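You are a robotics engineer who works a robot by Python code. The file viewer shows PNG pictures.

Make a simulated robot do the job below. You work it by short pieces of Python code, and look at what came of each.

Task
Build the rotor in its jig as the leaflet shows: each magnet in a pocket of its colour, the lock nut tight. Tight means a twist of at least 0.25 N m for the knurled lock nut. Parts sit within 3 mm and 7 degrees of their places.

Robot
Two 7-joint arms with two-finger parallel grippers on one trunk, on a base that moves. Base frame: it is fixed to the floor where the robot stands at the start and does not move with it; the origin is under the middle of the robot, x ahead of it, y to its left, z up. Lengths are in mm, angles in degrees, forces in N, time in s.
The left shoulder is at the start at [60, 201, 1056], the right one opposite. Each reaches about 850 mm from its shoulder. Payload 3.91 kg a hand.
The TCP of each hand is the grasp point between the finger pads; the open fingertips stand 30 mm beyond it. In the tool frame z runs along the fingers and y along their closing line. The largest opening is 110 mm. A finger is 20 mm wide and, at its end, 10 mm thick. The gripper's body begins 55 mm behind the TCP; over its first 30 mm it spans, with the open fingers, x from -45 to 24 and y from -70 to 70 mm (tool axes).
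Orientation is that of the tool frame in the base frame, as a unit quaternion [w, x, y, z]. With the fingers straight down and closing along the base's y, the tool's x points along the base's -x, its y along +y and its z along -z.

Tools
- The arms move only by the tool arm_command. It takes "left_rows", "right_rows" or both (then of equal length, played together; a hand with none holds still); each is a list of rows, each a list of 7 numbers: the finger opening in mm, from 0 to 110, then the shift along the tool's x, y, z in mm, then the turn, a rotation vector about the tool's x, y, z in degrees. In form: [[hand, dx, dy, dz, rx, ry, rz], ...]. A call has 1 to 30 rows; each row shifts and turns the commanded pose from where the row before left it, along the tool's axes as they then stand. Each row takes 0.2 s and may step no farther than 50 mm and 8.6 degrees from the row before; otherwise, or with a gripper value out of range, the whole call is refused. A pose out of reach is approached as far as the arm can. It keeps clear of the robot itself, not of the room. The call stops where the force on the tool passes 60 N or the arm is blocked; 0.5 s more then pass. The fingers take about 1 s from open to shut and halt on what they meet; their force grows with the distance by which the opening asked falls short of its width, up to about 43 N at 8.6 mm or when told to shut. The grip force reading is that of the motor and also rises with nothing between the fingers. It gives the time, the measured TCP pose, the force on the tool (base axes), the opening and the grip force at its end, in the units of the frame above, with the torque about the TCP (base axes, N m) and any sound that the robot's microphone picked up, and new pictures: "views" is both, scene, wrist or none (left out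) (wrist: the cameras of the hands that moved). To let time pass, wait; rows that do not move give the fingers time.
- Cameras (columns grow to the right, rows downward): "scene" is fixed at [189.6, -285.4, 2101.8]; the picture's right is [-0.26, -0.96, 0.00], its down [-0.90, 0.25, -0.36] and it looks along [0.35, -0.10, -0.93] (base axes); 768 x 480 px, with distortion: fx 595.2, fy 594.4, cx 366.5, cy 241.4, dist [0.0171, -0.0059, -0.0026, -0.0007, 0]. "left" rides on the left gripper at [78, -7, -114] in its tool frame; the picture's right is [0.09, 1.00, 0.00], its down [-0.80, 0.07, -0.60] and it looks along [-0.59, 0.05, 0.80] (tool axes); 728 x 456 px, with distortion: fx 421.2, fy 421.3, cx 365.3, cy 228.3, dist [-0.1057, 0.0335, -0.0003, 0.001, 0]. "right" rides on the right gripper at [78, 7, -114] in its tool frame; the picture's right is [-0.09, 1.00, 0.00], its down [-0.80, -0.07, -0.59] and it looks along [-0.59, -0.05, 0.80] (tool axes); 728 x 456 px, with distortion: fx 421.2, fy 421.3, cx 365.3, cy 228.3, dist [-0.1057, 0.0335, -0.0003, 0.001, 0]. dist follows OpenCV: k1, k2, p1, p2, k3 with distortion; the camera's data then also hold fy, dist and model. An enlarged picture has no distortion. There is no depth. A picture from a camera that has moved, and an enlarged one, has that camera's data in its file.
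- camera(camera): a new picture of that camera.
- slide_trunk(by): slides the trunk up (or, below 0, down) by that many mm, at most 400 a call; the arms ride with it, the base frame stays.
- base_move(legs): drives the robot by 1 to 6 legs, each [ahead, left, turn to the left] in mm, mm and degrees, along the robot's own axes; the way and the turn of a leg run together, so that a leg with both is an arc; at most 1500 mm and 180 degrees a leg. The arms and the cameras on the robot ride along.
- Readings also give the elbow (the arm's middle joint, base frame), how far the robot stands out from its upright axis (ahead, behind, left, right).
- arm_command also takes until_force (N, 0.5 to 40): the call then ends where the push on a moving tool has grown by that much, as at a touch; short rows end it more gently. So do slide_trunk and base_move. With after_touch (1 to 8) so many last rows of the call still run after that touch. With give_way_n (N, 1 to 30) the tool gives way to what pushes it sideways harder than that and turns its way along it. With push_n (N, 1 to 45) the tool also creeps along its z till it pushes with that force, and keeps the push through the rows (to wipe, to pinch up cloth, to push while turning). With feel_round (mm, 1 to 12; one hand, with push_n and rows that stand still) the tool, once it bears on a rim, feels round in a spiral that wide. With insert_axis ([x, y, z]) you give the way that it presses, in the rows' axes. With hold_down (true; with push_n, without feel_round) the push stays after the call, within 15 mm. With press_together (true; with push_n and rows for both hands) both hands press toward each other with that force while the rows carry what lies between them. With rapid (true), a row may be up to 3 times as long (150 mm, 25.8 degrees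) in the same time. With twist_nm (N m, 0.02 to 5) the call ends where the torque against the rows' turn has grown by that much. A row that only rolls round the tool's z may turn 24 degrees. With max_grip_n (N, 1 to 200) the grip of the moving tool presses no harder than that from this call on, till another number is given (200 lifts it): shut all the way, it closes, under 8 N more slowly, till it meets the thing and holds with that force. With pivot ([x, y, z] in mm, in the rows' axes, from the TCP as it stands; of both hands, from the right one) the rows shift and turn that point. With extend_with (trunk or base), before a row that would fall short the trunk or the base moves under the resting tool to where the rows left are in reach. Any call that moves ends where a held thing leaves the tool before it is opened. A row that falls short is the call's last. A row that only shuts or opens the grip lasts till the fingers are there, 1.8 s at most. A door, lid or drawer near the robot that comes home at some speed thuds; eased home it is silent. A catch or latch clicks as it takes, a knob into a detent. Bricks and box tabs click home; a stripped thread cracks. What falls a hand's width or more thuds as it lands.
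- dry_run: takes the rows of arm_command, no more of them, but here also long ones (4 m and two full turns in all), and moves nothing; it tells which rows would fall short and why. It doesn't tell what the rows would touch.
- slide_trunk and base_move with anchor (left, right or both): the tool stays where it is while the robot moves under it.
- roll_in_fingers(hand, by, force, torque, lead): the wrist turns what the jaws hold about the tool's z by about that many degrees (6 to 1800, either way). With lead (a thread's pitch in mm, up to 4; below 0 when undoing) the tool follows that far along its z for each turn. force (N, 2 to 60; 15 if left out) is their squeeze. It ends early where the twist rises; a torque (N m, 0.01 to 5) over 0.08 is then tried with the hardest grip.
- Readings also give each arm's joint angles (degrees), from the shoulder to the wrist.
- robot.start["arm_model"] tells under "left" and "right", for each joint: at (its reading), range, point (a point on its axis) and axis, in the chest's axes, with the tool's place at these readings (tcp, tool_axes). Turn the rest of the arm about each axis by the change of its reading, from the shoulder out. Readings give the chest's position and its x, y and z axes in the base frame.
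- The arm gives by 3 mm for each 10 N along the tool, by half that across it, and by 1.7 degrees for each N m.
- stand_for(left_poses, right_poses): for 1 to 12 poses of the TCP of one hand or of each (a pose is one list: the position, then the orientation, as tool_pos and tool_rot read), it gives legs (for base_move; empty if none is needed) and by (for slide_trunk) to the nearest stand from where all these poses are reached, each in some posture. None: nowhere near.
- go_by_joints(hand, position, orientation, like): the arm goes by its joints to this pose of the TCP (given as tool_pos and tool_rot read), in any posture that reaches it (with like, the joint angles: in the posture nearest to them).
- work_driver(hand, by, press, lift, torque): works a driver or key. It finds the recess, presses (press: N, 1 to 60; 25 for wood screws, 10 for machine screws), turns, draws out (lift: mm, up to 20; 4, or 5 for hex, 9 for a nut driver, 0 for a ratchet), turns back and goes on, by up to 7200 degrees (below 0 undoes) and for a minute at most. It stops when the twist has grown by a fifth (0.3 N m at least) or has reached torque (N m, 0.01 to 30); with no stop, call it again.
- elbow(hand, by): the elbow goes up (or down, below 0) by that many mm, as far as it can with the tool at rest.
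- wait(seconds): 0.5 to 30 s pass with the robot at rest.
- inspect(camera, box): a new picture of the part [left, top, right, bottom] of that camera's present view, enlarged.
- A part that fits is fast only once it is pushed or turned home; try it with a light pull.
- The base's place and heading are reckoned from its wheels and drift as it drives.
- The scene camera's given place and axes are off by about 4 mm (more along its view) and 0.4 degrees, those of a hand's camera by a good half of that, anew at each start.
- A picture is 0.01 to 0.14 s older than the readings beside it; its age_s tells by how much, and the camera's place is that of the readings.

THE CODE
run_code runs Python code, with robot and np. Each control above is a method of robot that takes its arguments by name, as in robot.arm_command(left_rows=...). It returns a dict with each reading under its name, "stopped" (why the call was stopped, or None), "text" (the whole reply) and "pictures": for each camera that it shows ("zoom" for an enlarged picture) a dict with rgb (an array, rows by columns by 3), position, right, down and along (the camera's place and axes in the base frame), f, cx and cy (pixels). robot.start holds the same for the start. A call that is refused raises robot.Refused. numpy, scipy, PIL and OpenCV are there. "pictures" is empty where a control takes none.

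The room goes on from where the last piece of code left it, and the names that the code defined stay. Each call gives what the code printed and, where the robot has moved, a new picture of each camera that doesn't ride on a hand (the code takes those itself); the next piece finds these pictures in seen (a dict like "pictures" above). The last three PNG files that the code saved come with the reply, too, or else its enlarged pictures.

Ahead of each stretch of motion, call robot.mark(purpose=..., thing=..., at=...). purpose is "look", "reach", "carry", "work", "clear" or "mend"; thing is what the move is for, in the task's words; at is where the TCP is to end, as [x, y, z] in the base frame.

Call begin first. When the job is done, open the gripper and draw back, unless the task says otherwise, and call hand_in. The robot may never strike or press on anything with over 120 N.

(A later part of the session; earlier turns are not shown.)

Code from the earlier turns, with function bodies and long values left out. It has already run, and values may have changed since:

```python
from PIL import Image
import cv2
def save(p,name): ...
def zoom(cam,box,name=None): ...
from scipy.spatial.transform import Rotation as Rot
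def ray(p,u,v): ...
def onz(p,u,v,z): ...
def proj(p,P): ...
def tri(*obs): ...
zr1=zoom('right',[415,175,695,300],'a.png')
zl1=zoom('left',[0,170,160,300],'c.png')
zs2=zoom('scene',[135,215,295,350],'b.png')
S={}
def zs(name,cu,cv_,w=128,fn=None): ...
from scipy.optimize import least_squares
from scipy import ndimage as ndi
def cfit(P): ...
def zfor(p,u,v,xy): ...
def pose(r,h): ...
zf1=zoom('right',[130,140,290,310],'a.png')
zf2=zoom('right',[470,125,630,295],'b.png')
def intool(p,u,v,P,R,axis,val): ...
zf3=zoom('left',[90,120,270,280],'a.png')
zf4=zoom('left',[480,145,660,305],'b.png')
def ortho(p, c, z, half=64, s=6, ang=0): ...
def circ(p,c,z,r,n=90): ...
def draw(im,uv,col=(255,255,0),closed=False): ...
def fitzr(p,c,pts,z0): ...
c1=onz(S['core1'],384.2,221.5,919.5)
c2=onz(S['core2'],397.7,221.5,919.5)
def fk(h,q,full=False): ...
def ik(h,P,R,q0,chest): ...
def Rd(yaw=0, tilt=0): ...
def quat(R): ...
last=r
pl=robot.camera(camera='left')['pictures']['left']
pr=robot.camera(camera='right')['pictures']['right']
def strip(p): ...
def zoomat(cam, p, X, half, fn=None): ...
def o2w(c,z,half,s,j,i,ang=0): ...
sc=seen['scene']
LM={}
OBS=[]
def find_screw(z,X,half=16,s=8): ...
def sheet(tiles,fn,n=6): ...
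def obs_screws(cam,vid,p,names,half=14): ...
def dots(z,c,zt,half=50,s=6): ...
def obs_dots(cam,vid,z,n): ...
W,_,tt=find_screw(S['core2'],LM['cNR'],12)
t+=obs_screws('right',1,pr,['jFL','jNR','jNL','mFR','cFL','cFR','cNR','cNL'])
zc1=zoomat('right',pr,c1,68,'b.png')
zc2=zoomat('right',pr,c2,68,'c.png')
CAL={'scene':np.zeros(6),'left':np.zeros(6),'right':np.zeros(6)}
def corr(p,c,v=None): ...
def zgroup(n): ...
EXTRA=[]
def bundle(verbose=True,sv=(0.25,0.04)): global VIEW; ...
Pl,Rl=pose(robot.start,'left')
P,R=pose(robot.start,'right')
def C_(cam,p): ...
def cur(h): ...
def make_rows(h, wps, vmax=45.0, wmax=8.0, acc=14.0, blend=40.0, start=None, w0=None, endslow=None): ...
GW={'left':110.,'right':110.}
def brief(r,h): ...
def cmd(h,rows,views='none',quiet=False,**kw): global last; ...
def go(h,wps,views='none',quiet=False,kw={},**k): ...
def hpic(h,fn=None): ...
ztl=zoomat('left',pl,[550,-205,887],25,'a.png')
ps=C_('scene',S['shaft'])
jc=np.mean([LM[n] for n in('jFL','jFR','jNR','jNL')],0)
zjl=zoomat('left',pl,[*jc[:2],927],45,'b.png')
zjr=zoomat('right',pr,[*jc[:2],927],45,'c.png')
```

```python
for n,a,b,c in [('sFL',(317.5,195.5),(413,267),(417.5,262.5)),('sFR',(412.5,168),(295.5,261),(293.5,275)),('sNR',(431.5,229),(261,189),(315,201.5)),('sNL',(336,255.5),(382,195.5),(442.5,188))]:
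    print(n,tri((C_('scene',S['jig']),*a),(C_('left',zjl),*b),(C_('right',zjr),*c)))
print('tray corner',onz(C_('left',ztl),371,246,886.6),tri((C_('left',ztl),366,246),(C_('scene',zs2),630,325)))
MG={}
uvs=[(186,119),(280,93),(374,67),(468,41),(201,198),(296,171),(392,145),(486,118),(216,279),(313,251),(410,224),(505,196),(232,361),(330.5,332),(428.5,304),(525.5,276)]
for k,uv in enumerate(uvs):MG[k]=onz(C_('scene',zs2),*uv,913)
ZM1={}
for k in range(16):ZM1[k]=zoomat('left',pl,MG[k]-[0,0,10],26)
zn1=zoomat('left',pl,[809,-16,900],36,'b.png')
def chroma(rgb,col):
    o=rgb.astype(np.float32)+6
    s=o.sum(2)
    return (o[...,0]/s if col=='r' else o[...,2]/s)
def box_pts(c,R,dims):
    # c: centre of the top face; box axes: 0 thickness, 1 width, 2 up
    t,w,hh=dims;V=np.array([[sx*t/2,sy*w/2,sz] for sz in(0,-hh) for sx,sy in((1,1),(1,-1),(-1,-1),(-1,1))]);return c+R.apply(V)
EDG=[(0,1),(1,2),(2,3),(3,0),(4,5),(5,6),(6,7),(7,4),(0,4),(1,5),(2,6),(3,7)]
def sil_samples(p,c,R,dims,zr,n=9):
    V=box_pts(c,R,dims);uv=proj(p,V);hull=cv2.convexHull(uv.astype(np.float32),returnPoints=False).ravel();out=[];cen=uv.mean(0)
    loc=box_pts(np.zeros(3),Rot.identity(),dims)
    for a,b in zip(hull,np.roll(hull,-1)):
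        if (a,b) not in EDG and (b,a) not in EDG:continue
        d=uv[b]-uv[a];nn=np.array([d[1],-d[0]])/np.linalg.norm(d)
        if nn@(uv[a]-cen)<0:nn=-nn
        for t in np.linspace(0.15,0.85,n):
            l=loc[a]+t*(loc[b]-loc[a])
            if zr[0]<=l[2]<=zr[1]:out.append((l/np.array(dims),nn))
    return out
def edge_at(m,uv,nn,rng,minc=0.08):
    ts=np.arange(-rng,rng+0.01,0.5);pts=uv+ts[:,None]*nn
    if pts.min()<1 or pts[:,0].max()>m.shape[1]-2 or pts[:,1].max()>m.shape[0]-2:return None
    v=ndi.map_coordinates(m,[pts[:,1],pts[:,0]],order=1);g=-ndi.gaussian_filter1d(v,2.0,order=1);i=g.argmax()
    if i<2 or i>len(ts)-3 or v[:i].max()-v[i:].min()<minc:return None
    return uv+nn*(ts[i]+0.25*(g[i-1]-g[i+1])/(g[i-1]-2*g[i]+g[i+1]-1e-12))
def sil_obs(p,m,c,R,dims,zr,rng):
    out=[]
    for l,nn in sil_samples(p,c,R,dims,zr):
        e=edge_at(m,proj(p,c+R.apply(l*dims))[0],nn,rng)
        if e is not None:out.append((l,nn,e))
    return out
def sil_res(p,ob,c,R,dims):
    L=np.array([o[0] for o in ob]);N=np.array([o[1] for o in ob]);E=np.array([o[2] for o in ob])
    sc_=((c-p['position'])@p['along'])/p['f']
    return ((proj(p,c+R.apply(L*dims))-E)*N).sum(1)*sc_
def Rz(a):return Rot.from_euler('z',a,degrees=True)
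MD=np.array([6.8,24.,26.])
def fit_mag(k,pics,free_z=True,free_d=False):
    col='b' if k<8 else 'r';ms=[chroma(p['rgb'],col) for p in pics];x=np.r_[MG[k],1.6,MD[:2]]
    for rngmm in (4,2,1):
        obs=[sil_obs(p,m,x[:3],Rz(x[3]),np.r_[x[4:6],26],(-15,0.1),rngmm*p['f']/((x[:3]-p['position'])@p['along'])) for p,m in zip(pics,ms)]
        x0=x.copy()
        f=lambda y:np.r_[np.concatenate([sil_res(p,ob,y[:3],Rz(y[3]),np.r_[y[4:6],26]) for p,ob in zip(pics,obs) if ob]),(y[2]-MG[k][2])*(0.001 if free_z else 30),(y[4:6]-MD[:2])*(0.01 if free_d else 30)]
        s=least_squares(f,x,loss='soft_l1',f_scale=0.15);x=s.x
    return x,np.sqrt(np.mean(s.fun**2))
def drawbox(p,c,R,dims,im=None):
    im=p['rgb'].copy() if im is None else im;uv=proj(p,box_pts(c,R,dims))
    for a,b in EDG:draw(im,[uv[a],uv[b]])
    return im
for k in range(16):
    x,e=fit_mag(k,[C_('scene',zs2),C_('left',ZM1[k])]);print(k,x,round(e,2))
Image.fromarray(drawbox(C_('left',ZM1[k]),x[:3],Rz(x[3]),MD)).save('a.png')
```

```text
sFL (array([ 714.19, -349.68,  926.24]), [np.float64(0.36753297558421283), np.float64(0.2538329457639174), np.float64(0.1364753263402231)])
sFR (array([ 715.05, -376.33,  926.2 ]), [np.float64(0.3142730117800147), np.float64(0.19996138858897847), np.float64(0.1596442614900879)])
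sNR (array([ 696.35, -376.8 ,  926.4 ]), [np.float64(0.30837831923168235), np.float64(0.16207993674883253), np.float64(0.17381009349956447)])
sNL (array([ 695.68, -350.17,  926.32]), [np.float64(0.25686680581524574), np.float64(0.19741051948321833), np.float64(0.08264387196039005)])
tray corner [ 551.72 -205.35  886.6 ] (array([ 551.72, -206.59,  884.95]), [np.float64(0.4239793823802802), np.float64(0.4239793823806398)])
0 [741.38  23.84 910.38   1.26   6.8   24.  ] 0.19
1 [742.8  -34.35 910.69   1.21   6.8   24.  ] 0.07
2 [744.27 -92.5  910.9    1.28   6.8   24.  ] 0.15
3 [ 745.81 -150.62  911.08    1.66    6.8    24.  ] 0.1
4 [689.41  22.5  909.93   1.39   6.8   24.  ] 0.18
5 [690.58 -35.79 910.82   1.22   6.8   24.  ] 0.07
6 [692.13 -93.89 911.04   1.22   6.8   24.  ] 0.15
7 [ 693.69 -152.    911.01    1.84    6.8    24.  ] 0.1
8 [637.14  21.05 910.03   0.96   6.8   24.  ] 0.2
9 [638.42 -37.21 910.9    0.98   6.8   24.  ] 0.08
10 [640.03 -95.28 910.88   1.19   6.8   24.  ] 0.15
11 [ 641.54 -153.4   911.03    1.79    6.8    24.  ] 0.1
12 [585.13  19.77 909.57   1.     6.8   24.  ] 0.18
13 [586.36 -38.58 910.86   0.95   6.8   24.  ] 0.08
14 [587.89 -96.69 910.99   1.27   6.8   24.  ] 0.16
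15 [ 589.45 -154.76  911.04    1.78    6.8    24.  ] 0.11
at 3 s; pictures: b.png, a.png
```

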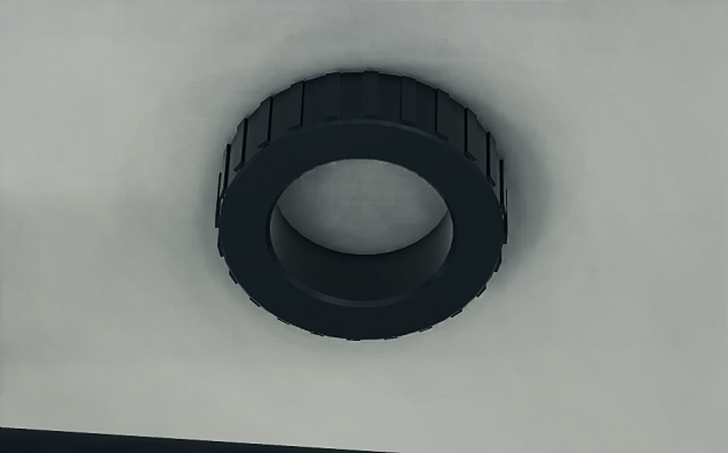

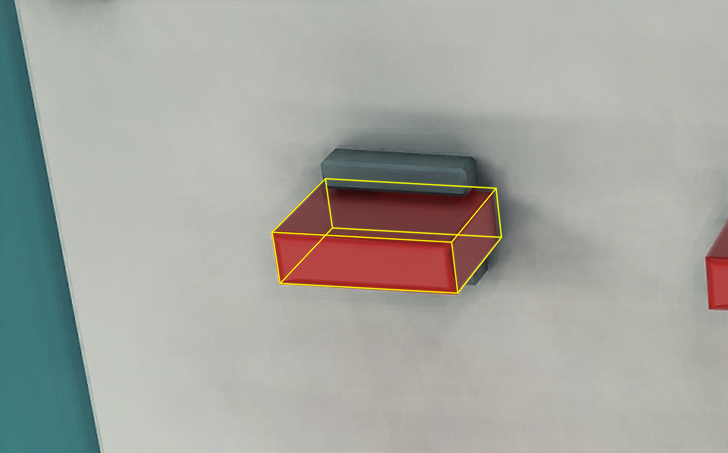

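```python
for k in range(16):MG[k]=fit_mag(k,[C_('scene',zs2),C_('left',ZM1[k])])[0][:3]
robot.mark(purpose='reach',thing='shaft',at=[845,-134,1040])
r=go('left',[([800,-120,1135],Rd(1.6),60),([844.5,-134,1095],Rd(1.6),56)],views='wrist')
pl2=r['pictures']['left'];save(pl2,'a.png');print(r['text']);print(strip(pl2))
```

```text
t=5.8 left P=[ 846.9 -133.4 1095.5] yaw=1.38 z=[  0.11   0.   -57.3 ] F=[-0.2, 0.2, -0.2] T=[-0.02, 0.0, -0.02] w=56.8 g=0.1 stop=None
   > left joints allow a turn about the tool's z of: [190.0, -170.0]
t: 5.8
left_tool_pos: [846.9, -133.4, 1095.5]
left_tool_rot: [0.001, -0.012, 1.0, 0.0]
left_wrist_force: [-0.2, 0.2, -0.2]
left_wrist_torque: [-0.02, 0.0, -0.02]
left_width: 56.8
left_gripper_force: 0.1
left_joint angles: [-4.2, 51.0, 9.4, 35.1, -27.1, 97.1, 9.2]
left_elbow: [535.7, -93.1, 1264.2]
right_tool_pos: [578.1, -602.3, 1151.7]
right_tool_rot: [0.001, 0.003, 1.0, 0.0]
right_wrist_force: [-0.3, -0.3, -0.1]
right_wrist_torque: [-0.01, -0.02, -0.02]
right_width: 110.0
right_gripper_force: 0.1
right_joint angles: [7.3, -0.5, 17.1, 97.1, -19.7, 87.0, 11.6]
right_elbow: [267.7, -663.8, 1374.8]
left joints allow a turn about the tool's z of: [190.0, -170.0]
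trunk travel left (down, up): [-500.0, 90.0]
robot x, y, heading: [215.5, -347.7, -0.2]
stands out: [677.0, 287.0, 324.0, 384.0]
chest position: [215.1, -345.6, 1057.0]
chest axes: [[1.0, -0.0033, -0.002], [0.0033, 1.0, 0.0002], [0.002, -0.0002, 1.0]]
{'position': array([ 768.8, -142.4, 1209. ]), 'right': array([-0.11,  0.99, -0.  ]), 'down': array([0.8 , 0.09, 0.59]), 'along': array([ 0.59,  0.06, -0.8 ]), 'f': 421.2, 'cx': 365.3, 'cy': 228.3, 'fy': 421.3, 'dist': array([-0.11,  0.03, -0.  ,  0.  ,  0.  ]), 'model': 'radial', 'age_s': 0.097}
at 6 s; pictures: scene, a.png
```

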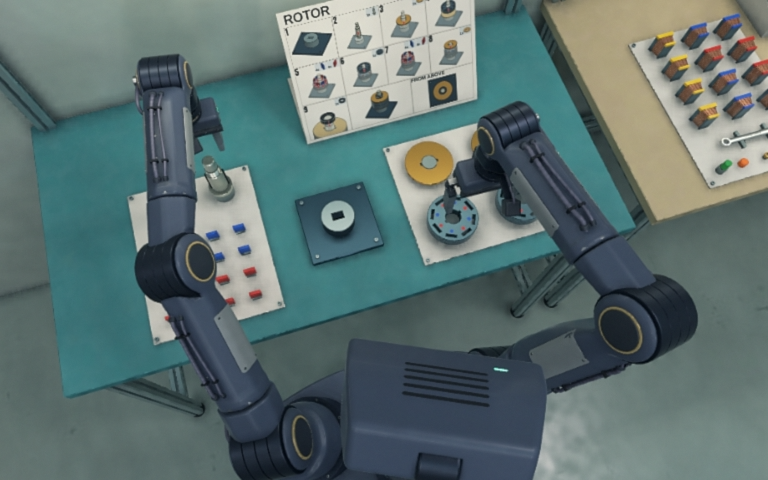

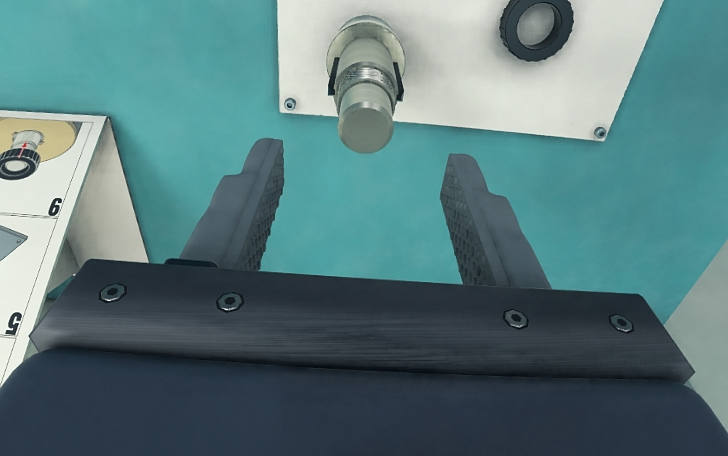

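```python
t=obs_screws('left',2,pl2,['mFR','mFL']);bundle()
zsh=zoom('left',[270,0,460,160],'a.png');zn2=zoom('left',[470,0,600,80],'b.png')
zfl=zoom('left',[230,120,500,230],'c.png')
print(robot.camera(camera='left')['pictures']['left']['position'],pl2['position'])
```

```text
scene [-1.55 -2.39  7.06 -0.19  0.09  0.27] sd [3.01 2.52 2.17 0.11 0.12 0.1 ]
left [-0.53  0.98 -1.22  0.04  0.03  0.13] sd [1.61 1.6  1.48 0.15 0.08 0.11]
right [ 0.29 -1.09  0.59 -0.05 -0.23 -0.13] sd [1.63 1.59 1.49 0.09 0.08 0.1 ]
rms 0.22895271776096057 worst [(('scene', 0, 'cNR'), array([-0.8,  0.1])), (('scene', 0, 'cNL'), array([-0.7, -0.2])), (('scene', 0, 'mNL'), array([-0.6, -0.7]))]
{'zc': (np.float64(926.47), np.float64(1.73)), 'zj': (np.float64(898.16), np.float64(1.7)), 'zt': (np.float64(892.13), np.float64(1.73))}
('left', 1) [-0.01 -0.12  0.03  0.02 -0.   -0.01]
('left', 2) [ 0.    0.14 -0.05 -0.02  0.    0.02]
('right', 1) [ 0.   -0.02  0.01 -0.   -0.01 -0.  ]
[ 768.8 -142.4 1209. ] [ 768.8 -142.4 1209. ]
at 6 s; pictures: a.png, b.png, c.png
```

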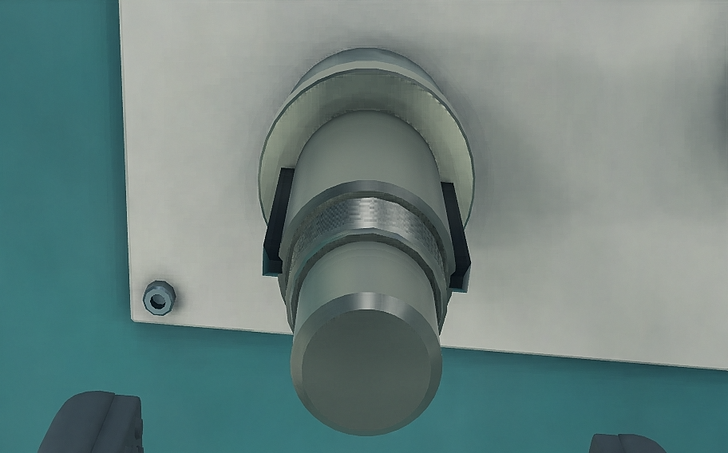

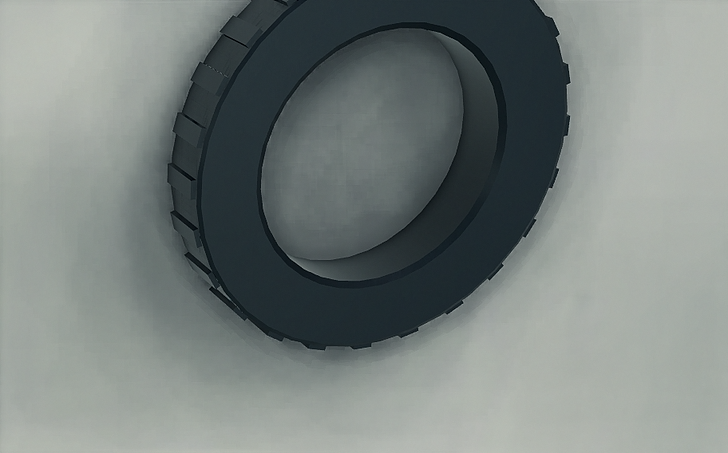

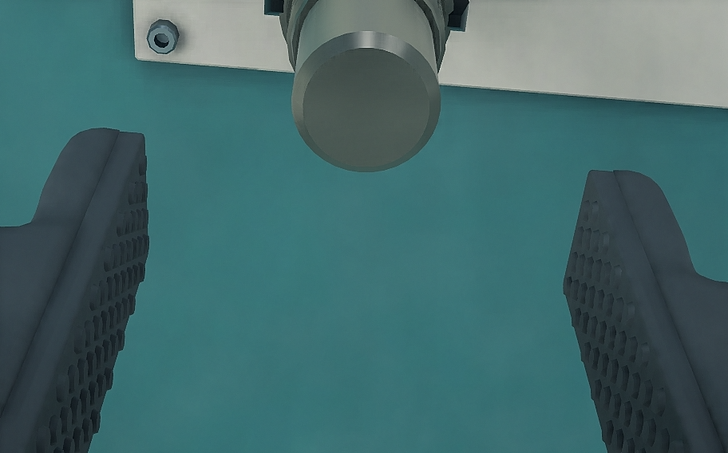

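```python
def camM(p):
    M=np.array([p['right'],p['down'],p['along']]).T;U,_,Vt=np.linalg.svd(M);return U@Vt
for p,rr,h in [(zl1,robot.start,'left'),(pl2,r,'left'),(zr1,robot.start,'right')]:
    P,R=pose(rr,h);print(h,R.inv().apply(p['position']-P),np.round(R.as_matrix().T@camM(p),4).T.tolist())
# nominal mounts
def mount(h):
    s=-1 if h=='left' else 1;a=np.radians(5*s);t=np.radians(36.45)
    rad=np.array([np.cos(a),np.sin(a),0]);right=np.array([-np.sin(a),np.cos(a),0]);along=-np.sin(t)*rad+np.cos(t)*np.array([0,0,1.]);down=np.cross(along,right)
    return np.array([78.,6.8*s,-114.]),np.array([right,down,along]).T
print(mount('left')[1].T.round(4).tolist())
def intoolcam(h,p):
    q=dict(p);t,M=mount(h);q['position']=t;q['right'],q['down'],q['along']=M.T;return q
for p,a in [(zf3,(478,52)),(zf3,(493,174)),(zf4,(191,47)),(zf4,(153,161)),(zfl,(144,134)),(zfl,(149,245)),(zfl,(589,170)),(zfl,(564,286))]:
    print(onz(intoolcam('left',p),*a,30),onz(C_('left',intoolcam('left',p)),*a,30))
ps=C_('scene',S['shaft']);pz=C_('left',zsh)
X,e=tri((ps,302,83),(pz,366,368));print('top',X,e)
print(cfit([onz(pz,*a,X[2]) for a in [(302,368),(368,309),(431,370),(365,426)]]),cfit([onz(pz,*a,X[2]-2) for a in [(291,364),(368,293),(442,367),(365,436)]]),cfit([onz(ps,*a,X[2]-2) for a in [(254,92),(303,131),(353,85),(303,45)]]))
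print('key',tri((ps,272,187),(pz,468,293)),tri((ps,422,147),(pz,262,275)))
for n,pts,z0 in [('thread top',[(297,290),(320,255),(365,240),(410,257),(435,300)],1005),('body top',[(283,240),(315,197),(365,180),(415,198),(447,250)],985),('body bottom',[(300,160),(325,124),(366,111),(410,126),(435,165)],925),('collar',[(262,175),(300,97),(366,69),(435,100),(472,180)],925)]:
    print(n,fitzr(pz,X,pts,z0))
```

```text
left [  78.    -7.7 -114.9] [[0.0879, 0.9961, 0.001], [-0.8013, 0.0713, -0.594], [-0.5918, 0.0514, 0.8044]]
left [  78.07   -7.13 -113.66] [[0.0887, 0.9961, 0.0031], [-0.8018, 0.0733, -0.5931], [-0.591, 0.0501, 0.8051]]
right [  78.86    7.47 -114.  ] [[-0.0874, 0.9962, 0.0021], [-0.8033, -0.0692, -0.5915], [-0.5891, -0.0534, 0.8063]]
[[0.0872, 0.9962, 0.0], [-0.8013, 0.0701, -0.5941], [-0.5919, 0.0518, 0.8044]]
[  9.9  -55.94  30.  ] [  9.33 -56.8   30.  ]
[ -9.05 -56.12  30.  ] [ -9.79 -57.01  30.  ]
[ 9.75 55.58 30.  ] [ 8.91 55.89 30.  ]
[-9.29 55.5  30.  ] [-10.33  55.77  30.  ]
[  9.96 -31.64  30.  ] [  9.34 -32.27  30.  ]
[ -7.76 -31.44  30.  ] [ -8.56 -32.09  30.  ]
[ 9.93 30.97 30.  ] [ 9.16 31.   30.  ]
[-9.46 31.16 30.  ] [-10.44  31.16  30.  ]
top [ 841.21 -135.18 1040.24] [np.float64(0.20899095727718722), np.float64(0.2089909572775537)]
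(array([ 841.32, -134.89]), np.float64(10.019174632241645), np.float64(0.2076856863879404)) (array([ 841.82, -134.84]), np.float64(12.092608364946175), np.float64(0.0022756143962647272)) (array([ 841.09, -135.21]), np.float64(12.35757744552092), np.float64(0.052676129722276525))
key (array([ 845.85, -114.36,  986.5 ]), [np.float64(0.36753995083552915), np.float64(0.3675399508355529)]) (array([ 846.29, -154.99,  987.74]), [np.float64(0.12793336628300017), np.float64(0.1279333662828292)])
thread top (array([1015.39,   12.43]), np.float64(0.1463783551203086))
body top (array([992.53,  16.18]), np.float64(0.30058279254176057))
body bottom (array([935.85,  16.47]), np.float64(0.2742808691832934))
collar (array([935.1 ,  24.37]), np.float64(0.4231248170733437))
at 6 s; pictures: none, as the robot has not moved
```

```python
print(robot.camera(camera='left').keys())
for z in (1034,1036,1038):print(z,cfit([onz(pz,*a,z-2) for a in [(291,364),(368,293),(442,367),(365,436)]]))
for z in (924,926,928):print(z,cfit([onz(pz,*a,z) for a in [(262,175),(300,97),(366,69),(435,100),(472,180)]]))
def toolpose(h,p):
    t,M=mount(h);Rm=camM(p)@M.T;return np.array(p['position'])-Rm@t,Rot.from_matrix(Rm)
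print(toolpose('left',pl2)[0],cur('left')[0])
```

```text
dict_keys(['stopped', 'text', 'taken', 'pictures'])
1034 (array([ 844.47, -134.55]), np.float64(12.53068509558474), np.float64(0.0023580526664131606))
1036 (array([ 843.62, -134.64]), np.float64(12.390333904022095), np.float64(0.0023316410616913094))
1038 (array([ 842.77, -134.73]), np.float64(12.24998271251683), np.float64(0.0023052294569988023))
924 (array([ 844.05, -134.64]), np.float64(25.331451231239296), np.float64(0.2810571181923579))
926 (array([ 843.53, -134.7 ]), np.float64(25.154655540481855), np.float64(0.2790955374323663))
928 (array([ 843.  , -134.76]), np.float64(24.97785984971592), np.float64(0.27713395667245294))
[ 846.72 -133.97 1095.06] [ 846.9 -133.4 1095.5]
at 6 s; pictures: none, as the robot has not moved
```

```python
HP={'left':pl2,'right':pr}
def cur(h,fresh=False):
    if fresh or HP.get(h) is None:HP[h]=hpic(h)
    return toolpose(h,HP[h])
def cmd(h,rows,views='wrist',quiet=False,**kw):
    global last
    for i in range(0,len(rows),30):
        part=rows[i:i+30];r=robot.arm_command(**{h+'_rows':part},views=views if i+30>=len(rows) else 'none',**kw);last=r;GW[h]=part[-1][0]
        if r['stopped']:break
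    HP['left']=HP['right']=None
    if h in r['pictures']:HP[h]=r['pictures'][h]
    if not quiet or r['stopped']:brief(r,h)
    return r
def brief(r,h):
    P,R=pose(r,h);s=''
    if HP.get(h) is not None:
        P2,R=toolpose(h,HP[h]);s=f'(read {P-P2})';P=P2
    M=R.as_matrix();yaw=np.degrees(np.arctan2(-M[0,1],M[1,1]))
    print(f"t={r['t']} {h} P={P} {s} yaw={yaw:.2f} z={M[:2,2]*57.3} F={r[h+'_wrist_force']} T={r[h+'_wrist_torque']} w={r[h+'_width']} g={r[h+'_gripper_force']} stop={r['stopped']}")
    known=('t:','left_','right_','trunk travel','robot x','stands out','chest','left joints allow','right joints allow')
    for l in r['text'].split('\n'):
        if l.strip() and not l.startswith(known):print('   >',l)
def go(h,wps,views='wrist',quiet=False,kw={},**k): return cmd(h,make_rows(h,wps,**k),views,quiet,**kw)
r=go('left',[([843.6,-134.7,1042],Rd(1.6),40)],vmax=25)
z=zoom('left',[230,90,500,260],'a.png');zfl2=z
```

```text
t=7.8 left P=[ 841.24 -135.37 1041.64] (read [-0.74  0.57  2.46]) yaw=1.69 z=[-0.21  0.17] F=[0.2, -1.3, -0.7] T=[-0.02, 0.03, -0.03] w=39.8 g=0.1 stop=None
at 8 s; pictures: scene, a.png
```

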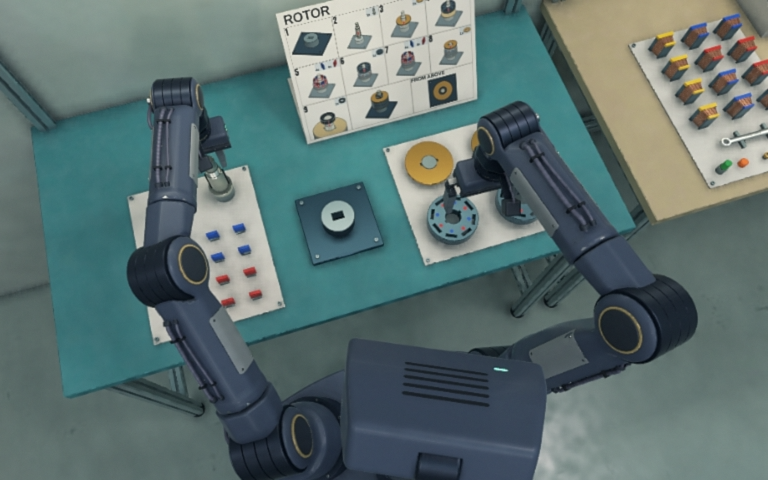

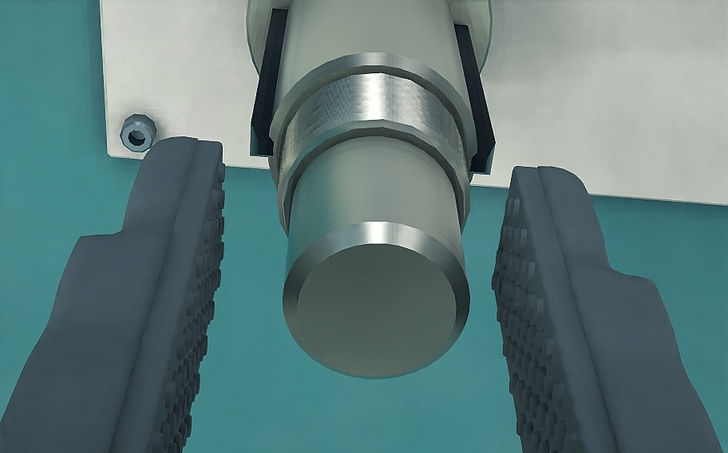

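```python
pl3=HP['left'];pl3b=hpic('left');print(pl3['position'],pl3b['position'],z['position'],pl3['age_s'])
t=obs_screws('left',3,pl3b,['mFR','mFL']);bundle(sv=(1,0.1))
for p,a in [(zfl2,(222,142)),(zfl2,(514,167))]:
    print(onz(intoolcam('left',p),*a,30),onz(C_('left',intoolcam('left',p)),*a,30))
pz2=C_('left',zfl2);pz=C_('left',zsh)
for zz in (1032,1034,1036,1038,1040):print(zz,cfit([onz(pz,*a,zz) for a in [(302,368),(368,309),(431,370),(365,426)]]),cfit([onz(pz2,*a,zz) for a in [(295.5,311),(377,243.5),(456,313),(375,377)]]))
r=robot.wait(seconds=0.5) if False else None
```

```text
[ 763.9 -144.8 1155.9] [ 763.9 -144.8 1155.9] [ 763.9 -144.8 1155.9] 0.1
scene [-0.24 -0.85  5.94 -0.13  0.03  0.19] sd [3.38 2.72 3.14 0.11 0.14 0.13]
left [ 0.07  1.08 -1.14  0.06  0.02  0.04] sd [1.71 1.7  1.6  0.17 0.13 0.14]
right [-0.15 -1.    0.65 -0.08 -0.17 -0.18] sd [1.73 1.67 1.58 0.12 0.13 0.14]
rms 0.17484546882399113 worst [(('scene', 0, 'cNR'), array([-0.7,  0.2])), (('scene', 0, 'cNL'), array([-0.6, -0.4])), (('scene', 0, 'jNR'), array([-0.2,  0.5]))]
{'zc': (np.float64(925.92), np.float64(2.0)), 'zj': (np.float64(897.46), np.float64(2.02)), 'zt': (np.float64(891.51), np.float64(2.03))}
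('left', 1) [ 0.09 -0.67  0.01  0.06  0.01 -0.04]
('left', 2) [ 0.21  0.22 -0.2  -0.01  0.01  0.04]
('left', 3) [-0.28  0.71 -0.09 -0.03 -0.01  0.  ]
('right', 1) [-0.04 -0.25  0.16 -0.01 -0.03 -0.03]
[ 10.02 -21.13  30.  ] [  9.3  -21.12  30.  ]
[ 9.79 20.54 30.  ] [ 9.05 20.99 30.  ]
1032 (array([ 844.84, -134.  ]), np.float64(10.502149735343478), np.float64(0.2181671636040943)) (array([ 845.61, -133.21]), np.float64(10.873303858020769), np.float64(0.043772343327321495))
1034 (array([ 843.99, -134.09]), np.float64(10.384516303053411), np.float64(0.21572349702905752)) (array([ 844.32, -133.39]), np.float64(10.699964641757362), np.float64(0.0430745366820849))
1036 (array([ 843.14, -134.18]), np.float64(10.26688287073569), np.float64(0.2132798304540819)) (array([ 843.02, -133.58]), np.float64(10.526625425440029), np.float64(0.042376730036819764))
1038 (array([ 842.29, -134.27]), np.float64(10.149249438406558), np.float64(0.21083616387907067)) (array([ 841.72, -133.76]), np.float64(10.353286209122286), np.float64(0.04167892339160438))
1040 (array([ 841.44, -134.37]), np.float64(10.031616006094628), np.float64(0.2083924973040379)) (array([ 840.42, -133.94]), np.float64(10.179946992849853), np.float64(0.0409811167463644))
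at 8 s; pictures: 126_zoom.png, 127_zoom.png
```

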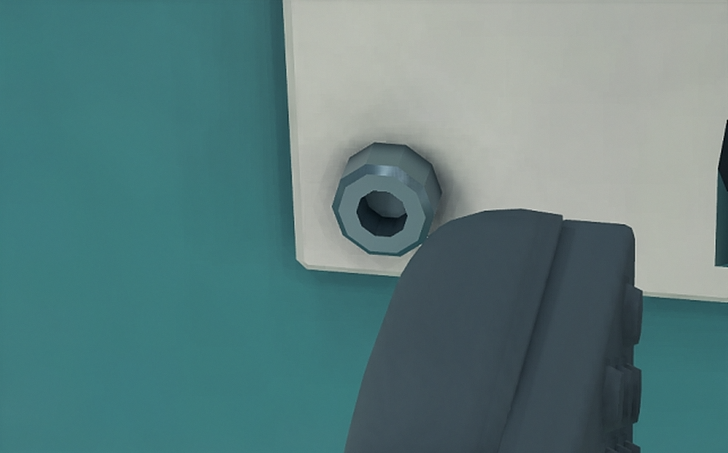

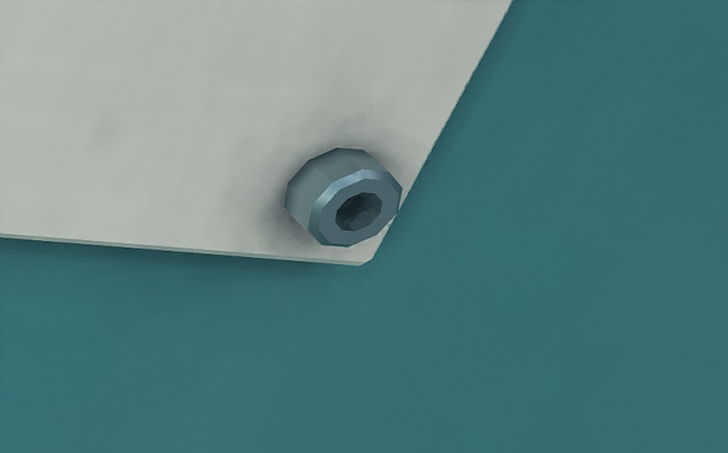

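```python
def rel(h,d,w=None,rv=(0,0,0)):
    # one row: shift d and turn rv given in base axes
    P,R=cur(h);return [float(GW[h] if w is None else w),*map(float,R.inv().apply(d)),*map(float,R.inv().apply(rv))]
r=cmd('left',[rel('left',[1.6,1.5,0],34),[0,0,0,0,0,0,0]])
z=zoom('left',[230,90,500,260],'a.png')
```

```text
t=8.5 left P=[ 843.   -132.63 1041.57] (read [-0.9  -1.77  1.13]) yaw=1.71 z=[-0.18  0.13] F=[0.8, 0.0, 1.0] T=[-0.1, 0.03, -0.04] w=24.5 g=43.0 stop=None
at 9 s; pictures: scene, a.png
```

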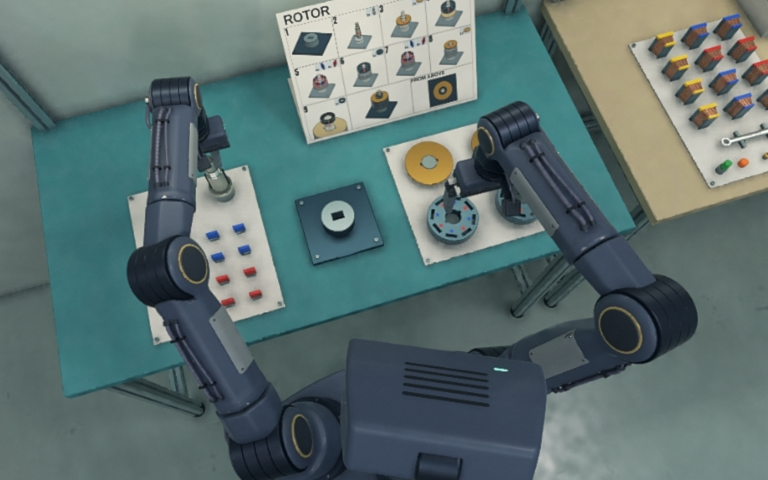

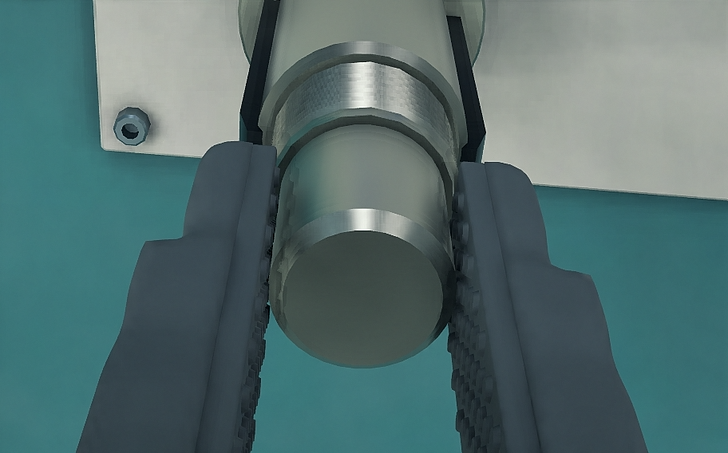

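```python
jc=np.mean([LM[n] for n in('jFL','jFR','jNR','jNL')],0);print(jc)
robot.mark(purpose='carry',thing='shaft',at=[705.5,-363.3,1051])
P,R=cur('left')
r=go('left',[(P+[0,0,62],None,0,18),([jc[0],jc[1],1104],Rd(1.6),0),([jc[0],jc[1],1090],Rd(1.6),0,15)],blend=22)
pl4=HP['left'];save(pl4,'a.png');pr4=hpic('right')
zr4=zoomat('right',pr4,[jc[0],jc[1],950],50,'b.png')
zl4=zoom('left',[250,0,480,145],'c.png')
```

```text
[ 704.65 -363.21  897.46]
t=11.5 left P=[ 704.54 -364.19 1091.16] (read [-1.14 -0.31  0.34]) yaw=1.61 z=[0.23 0.26] F=[0.5, 0.2, -9.7] T=[-0.01, -0.03, 0.02] w=24.5 g=42.7 stop=None
at 12 s; pictures: scene, a.png, b.png, c.png
```

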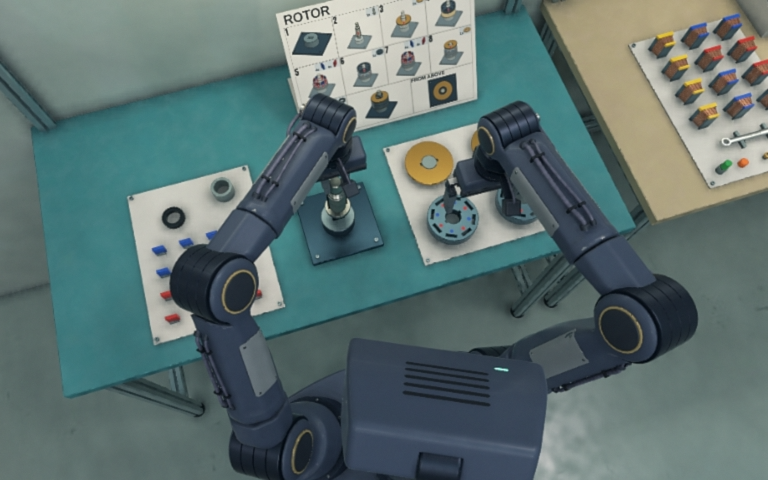

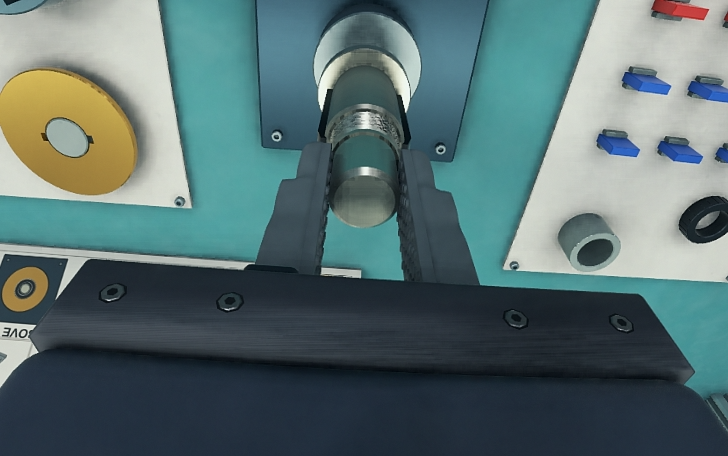

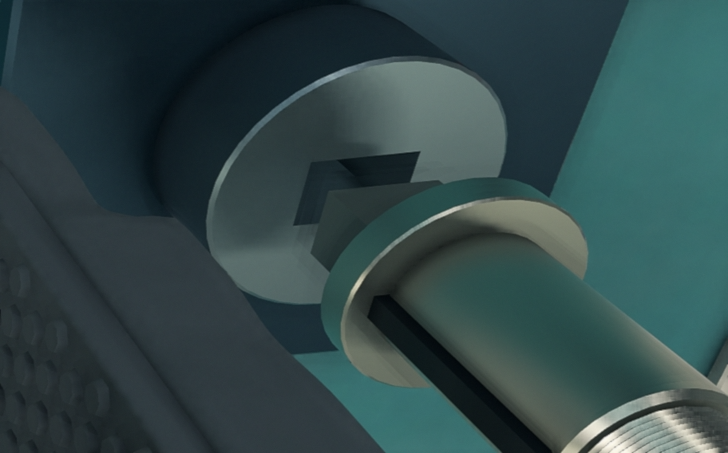

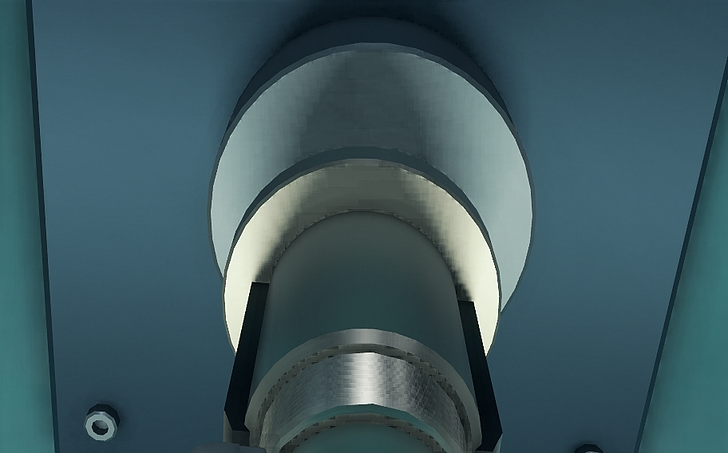

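```python
t=obs_screws('left',4,pl4,['jFL','jFR','cFL','mFR']);t+=obs_screws('right',4,pr4,['jNL','jNR','jFL','cNL','cFL']);bundle(sv=(0.6,0.08))
def CV(cam,vid,p):return corr(p,CAL[cam],VIEW[(cam,vid)])
jc=np.mean([LM[n] for n in('jFL','jFR','jNR','jNL')],0);print(jc)
a4=CV('left',4,zl4);b4=CV('right',4,zr4)
zb=zfor(b4,357,188.5,jc);print('boss top',zb);zb=zb[2]
sock=np.array([onz(b4,*a,zb) for a in [(312,162),(420,152),(294,226)]]);print(sock)
for zz in (936,938,940,942):
    ft=np.array([onz(b4,*a,zz) for a in [(328,193),(440,181),(311,254)]]);print(zz,(ft[1]+ft[2])/2,np.linalg.norm(ft[1]-ft[0]),np.linalg.norm(ft[2]-ft[0]),np.degrees(np.arctan2(*(ft[1]-ft[0])[1::-1])))
for zz in (970,972,974,976):
    print(zz,cfit([onz(a4,*a,zz) for a in [(226,310),(250,222),(300,178),(362,159),(430,182),(480,240),(499,310)]])[:2],cfit([onz(b4,*a,zz) for a in [(342,335),(360,275),(420,225),(500,198),(570,215),(588,255),(400,387)]])[:2])
print('boss',cfit([onz(a4,*a,zb) for a in [(211,215),(250,105),(300,60),(368,43),(440,62),(500,125),(531,220)]]))
```

```text
scene [-0.42 -1.2   7.72 -0.13  0.01  0.22] sd [3.01 2.54 2.3  0.11 0.13 0.1 ]
left [-0.62  0.8  -1.62 -0.04  0.07  0.05] sd [1.53 1.54 1.55 0.11 0.09 0.11]
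right [ 0.63 -0.82  0.85 -0.09 -0.17 -0.19] sd [1.55 1.53 1.54 0.1  0.1  0.11]
rms 9.784341071906011 worst [(('right', 4, 'jFL'), array([101.1, -50.9])), (('right', 4, 'jNL'), array([-0.8,  2. ])), (('right', 1, 'jFL'), array([-1.3,  1.7]))]
{'zc': (np.float64(926.91), np.float64(1.72)), 'zj': (np.float64(898.5), np.float64(1.7)), 'zt': (np.float64(892.62), np.float64(1.71))}
('left', 1) [-0.06 -0.42  0.24  0.06  0.01  0.01]
('left', 2) [ 0.31  0.12 -0.08 -0.01  0.03  0.06]
('left', 3) [-0.06  0.65 -0.02 -0.06 -0.    0.02]
('left', 4) [-0.24 -0.23 -0.27  0.   -0.02 -0.09]
('right', 1) [ 0.17 -0.08 -0.04 -0.   -0.03  0.02]
('right', 4) [-0.11  0.    0.11 -0.01  0.01 -0.04]
[ 704.71 -362.78  898.5 ]
boss top [ 704.24 -362.37  927.29]
[[ 695.4  -376.01  927.29]
 [ 694.97 -349.7   927.29]
 [ 714.13 -375.39  927.29]]
936 [ 708.09 -361.47  936.  ] 26.770526391734226 17.898294430617966 92.06002121976384
938 [ 706.82 -362.9   938.  ] 26.607313930451884 17.789173502473744 92.06002121976361
940 [ 705.56 -364.33  940.  ] 26.444101469169656 17.680052574329416 92.06002121976363
942 [ 704.3  -365.76  942.  ] 26.280889007887204 17.570931646185194 92.06002121976366
970 (array([ 707.53, -364.83]), np.float64(26.006190350097818)) (array([ 710.27, -358.77]), np.float64(26.558435534999976))
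972 (array([ 706.84, -364.91]), np.float64(25.786415872020697)) (array([ 708.85, -360.38]), np.float64(26.377793633535326))
974 (array([ 706.15, -364.99]), np.float64(25.56664139393689)) (array([ 707.42, -362.  ]), np.float64(26.197151732078982))
976 (array([ 705.46, -365.07]), np.float64(25.346866915880668)) (array([ 706.  , -363.61]), np.float64(26.016509830631122))
boss (array([ 703.75, -363.39]), np.float64(34.480871749010895), np.float64(0.5205557281548524))
at 12 s; pictures: 142_zoom.png, 143_zoom.png, 144_zoom.png
```

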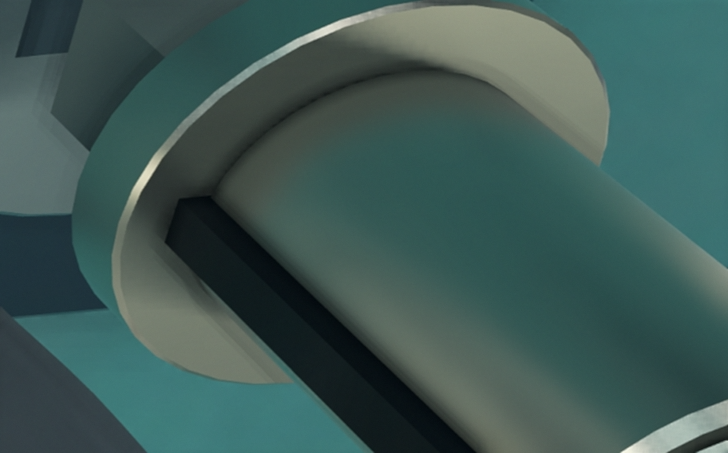

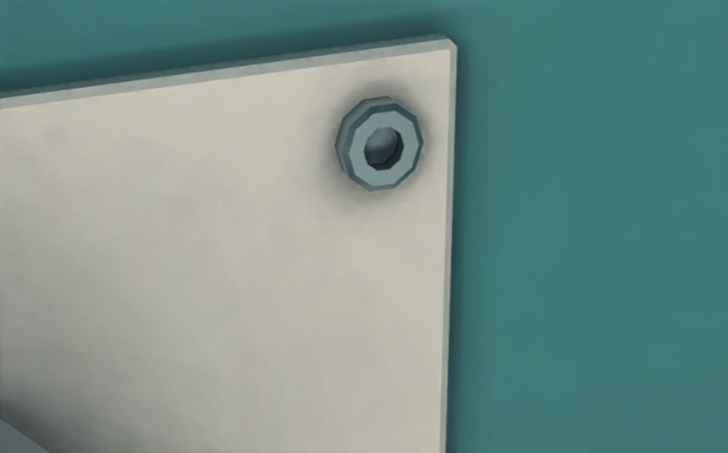

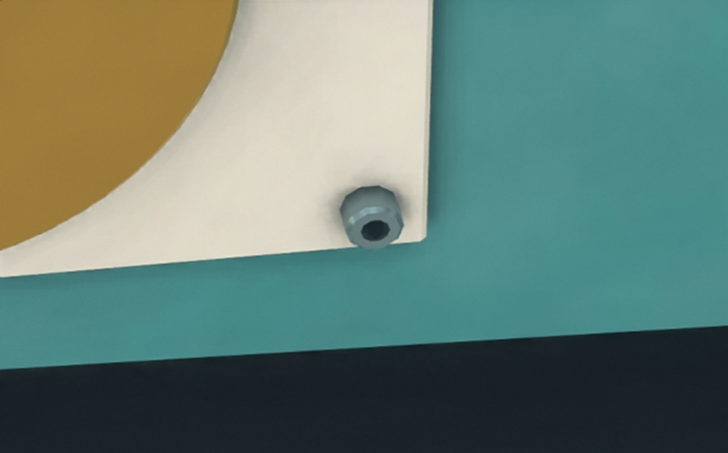

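```python
OBS[:]=[o for o in OBS if o[:3] not in [('right',4,'jFL')]];bundle(False,sv=(0.6,0.08))
rows=[rel('left',[-0.3,2.1,-5],0,(0,0,-0.5))]+[rel('left',[0,0,-4],0)]*10
r=cmd('left',rows,until_force=9)
pr5=hpic('right');zoomat('right',pr5,[jc[0],jc[1],940],50,'b.png');
```

```text
t=14.5 left P=[ 704.22 -362.83 1050.62] (read [-1.72 -0.67  0.68]) yaw=1.10 z=[-0.02  0.29] F=[-0.6, 0.4, -6.1] T=[0.03, 0.14, -0.03] w=24.5 g=43.1 stop=stopped in row 11 (left hand): the force on the tool changed by as much as was asked; the commanded pose now lies on the row's line, as far along as the tool got
   > stopped in row 11 (left hand): the force on the tool changed by as much as was asked; the commanded pose now lies on the row's line, as far along as the tool got
at 15 s; pictures: scene, b.png
```

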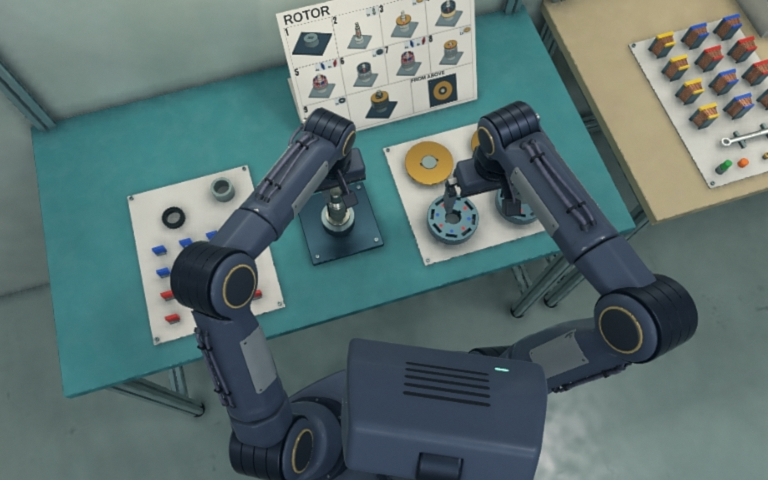

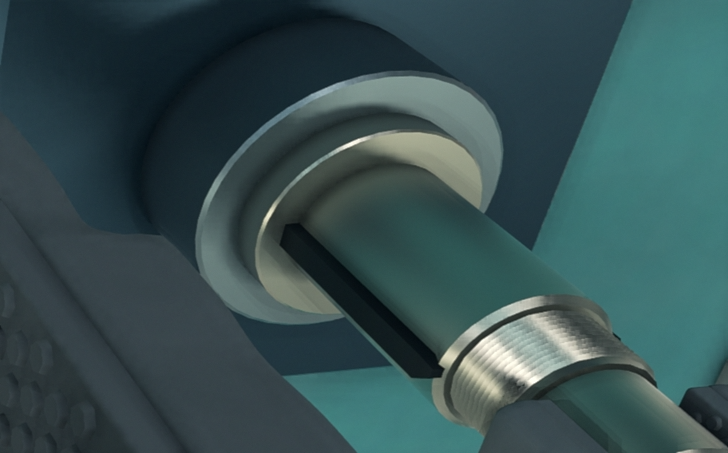

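```python
robot.mark(purpose='work',thing='shaft',at=[704.3,-362.8,1050])
r=cmd('left',[[0,0,0,0,0,0,0]]*4,push_n=14)
pr5=hpic('right');zr5=zoomat('right',pr5,[jc[0],jc[1],940],50,'b.png');
```

```text
t=15.5 left P=[ 704.23 -362.59 1050.55] (read [-1.63 -0.71  0.65]) yaw=1.13 z=[-0.06  0.19] F=[0.3, 2.6, 4.0] T=[0.02, 0.21, -0.02] w=24.5 g=42.6 stop=None
at 16 s; pictures: scene, b.png
```

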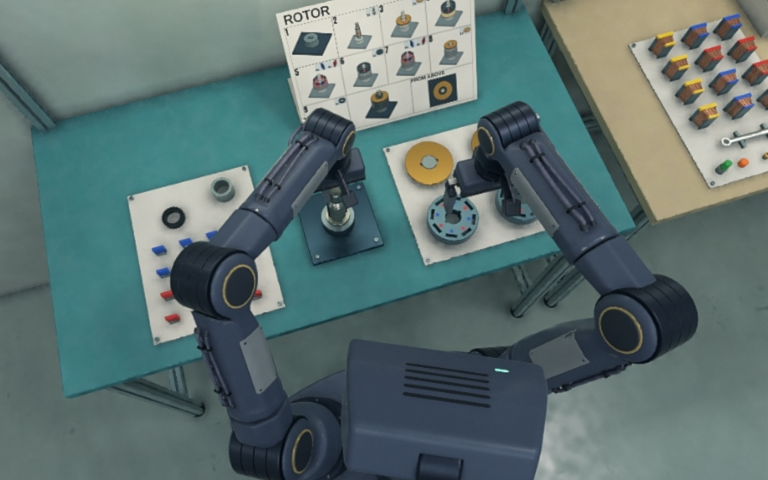

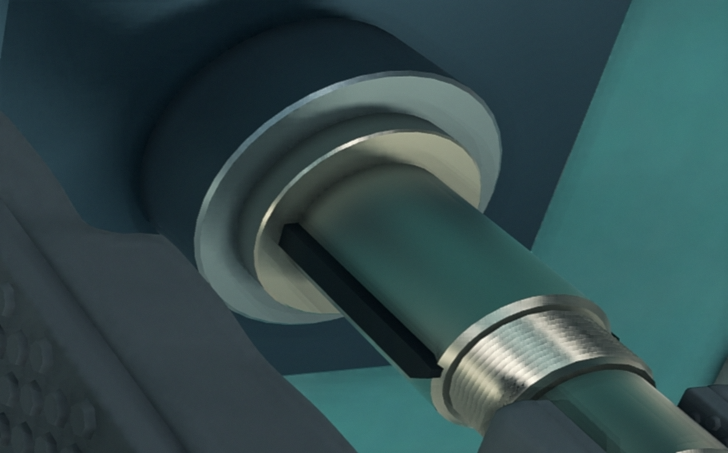

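```python
pl5=HP['left']
zd1r=zoomat('right',pr5,[790,-598,902],66,'a.png');zd2r=zoomat('right',pr5,[795,-760,902],66);zd1l=zoomat('left',pl5,[790,-598,902],60,'b.png')
zc1=zoomat('right',pr5,[636.5,-601,920],68);zc2=zoomat('right',pr5,[641,-761,920],68,'c.png')
t=obs_screws('right',5,pr5,['jNL','jNR','cNL','cFL','cNR','cFR']);obs_dots('right',5,zc1,'c1');obs_dots('right',5,zc2,'c2')
t+=obs_screws('left',5,pl5,['jFL','jFR','cFL','mFR']);bundle(sv=(0.6,0.08))
def yellow(rgb):
    o=rgb.astype(np.float32)+6;return (o[...,0]-o[...,2])/o.sum(2)
def cyl_obs(p,m,c,r,th,rngmm,R=Rot.identity(),n=72,minc=0.08,sign=1):
    out=[];sc_=p['f']/((c-p['position'])@p['along'])
    for a in np.linspace(0,2*np.pi,n,endpoint=False):
        u=np.array([np.cos(a),np.sin(a),0]);low=(R.apply(u)@(p['position']-(c+r*R.apply(u))))>0
        l=np.array([u[0],u[1],-1.*low]);X=c+R.apply(l*[r,r,th]);uv=proj(p,X)[0]
        tg=proj(p,X+R.apply([-u[1],u[0],0]))[0]-uv;nn=np.array([tg[1],-tg[0]])/np.linalg.norm(tg)
        if nn@(proj(p,X+R.apply(u))[0]-uv)<0:nn=-nn
        e=edge_at(m,uv,nn*sign,rngmm*sc_,minc)
        if e is not None:out.append((l,nn,e))
    return out
def fit_cyl(pics,ms,x,free=(1,1,1,1,1),rngs=(5,2,1)):
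    x=np.array(x,float);xi=x.copy();w=np.where(np.array(free)>0,0.001,30)
    for g in rngs:
        obs=[cyl_obs(p,m,x[:3],x[3],x[4],g) for p,m in zip(pics,ms)]
        f=lambda y:np.r_[np.concatenate([sil_res(p,ob,y[:3],Rot.identity(),np.array([y[3],y[3],y[4]])) for p,ob in zip(pics,obs) if ob]),(y-xi)*w]
        s=least_squares(f,x,loss='cauchy',f_scale=0.2);x=s.x
    return x,np.median(np.abs(s.fun)),[len(o) for o in obs]
pics=[C_('scene',S['disc1']),CV('right',5,zd1r),CV('left',5,zd1l)]
D1=fit_cyl(pics,[yellow(p['rgb']) for p in pics],[789,-596,904,55,3.5]);print(D1)
pics=[C_('scene',S['disc2']),CV('right',5,zd2r)]
D2=fit_cyl(pics,[yellow(p['rgb']) for p in pics],[793,-757,D1[0][2],55,D1[0][4]],(1,1,0,1,0));print(D2)
for n in('c1','c2'):print(n,cfit([LM['%s_%d'%(n,k)] for k in range(8)]))
```

```text
scene [-2.59 -1.52  8.65 -0.1   0.07  0.22] sd [3.07 2.48 2.45 0.11 0.13 0.11]
left [-1.66 -0.35 -2.   -0.4   0.24  0.13] sd [1.69 1.51 1.6  0.14 0.1  0.11]
right [ 1.64  0.24  1.12 -0.1  -0.21 -0.17] sd [1.71 1.5  1.59 0.09 0.09 0.1 ]
rms 2.3792639575344814 worst [(('left', 5, 'mFR'), array([ 2.6, 25.3])), (('left', 5, 'jFL'), array([-18. ,  -3.9])), (('left', 4, 'jFL'), array([2.5, 0.9]))]
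{'zc': (np.float64(927.81), np.float64(1.77)), 'zj': (np.float64(899.18), np.float64(1.76)), 'zt': (np.float64(893.37), np.float64(1.78))}
('left', 1) [-0.28 -0.38  0.06  0.1  -0.03  0.01]
('left', 2) [ 0.32 -0.03  0.21 -0.    0.02  0.04]
('left', 3) [ 0.05  0.71  0.47 -0.06 -0.   -0.02]
('left', 4) [ 1.21  0.25  0.28  0.1  -0.18 -0.2 ]
('left', 5) [-2.41 -0.53 -3.52 -0.31  0.66  0.15]
('right', 1) [ 0.47 -0.35 -0.28 -0.03 -0.03 -0.02]
('right', 4) [ 0.14 -0.25 -0.18 -0.02 -0.02 -0.  ]
('right', 5) [-0.47  0.7   0.61  0.04  0.03  0.  ]
(array([ 786.19, -594.85,  906.36,   54.62,    5.01]), np.float64(0.07406636406977579), [72, 72, 47])
(array([ 790.59, -754.74,  906.36,   54.61,    5.01]), np.float64(0.049912009525529905), [72, 55])
c1 (array([ 636.7 , -598.72]), np.float64(33.4681839750927), np.float64(0.01222318089170211))
c2 (array([ 640.94, -758.69]), np.float64(33.48891570451537), np.float64(0.028720103364104528))
at 16 s; pictures: a.png, b.png, c.png
```

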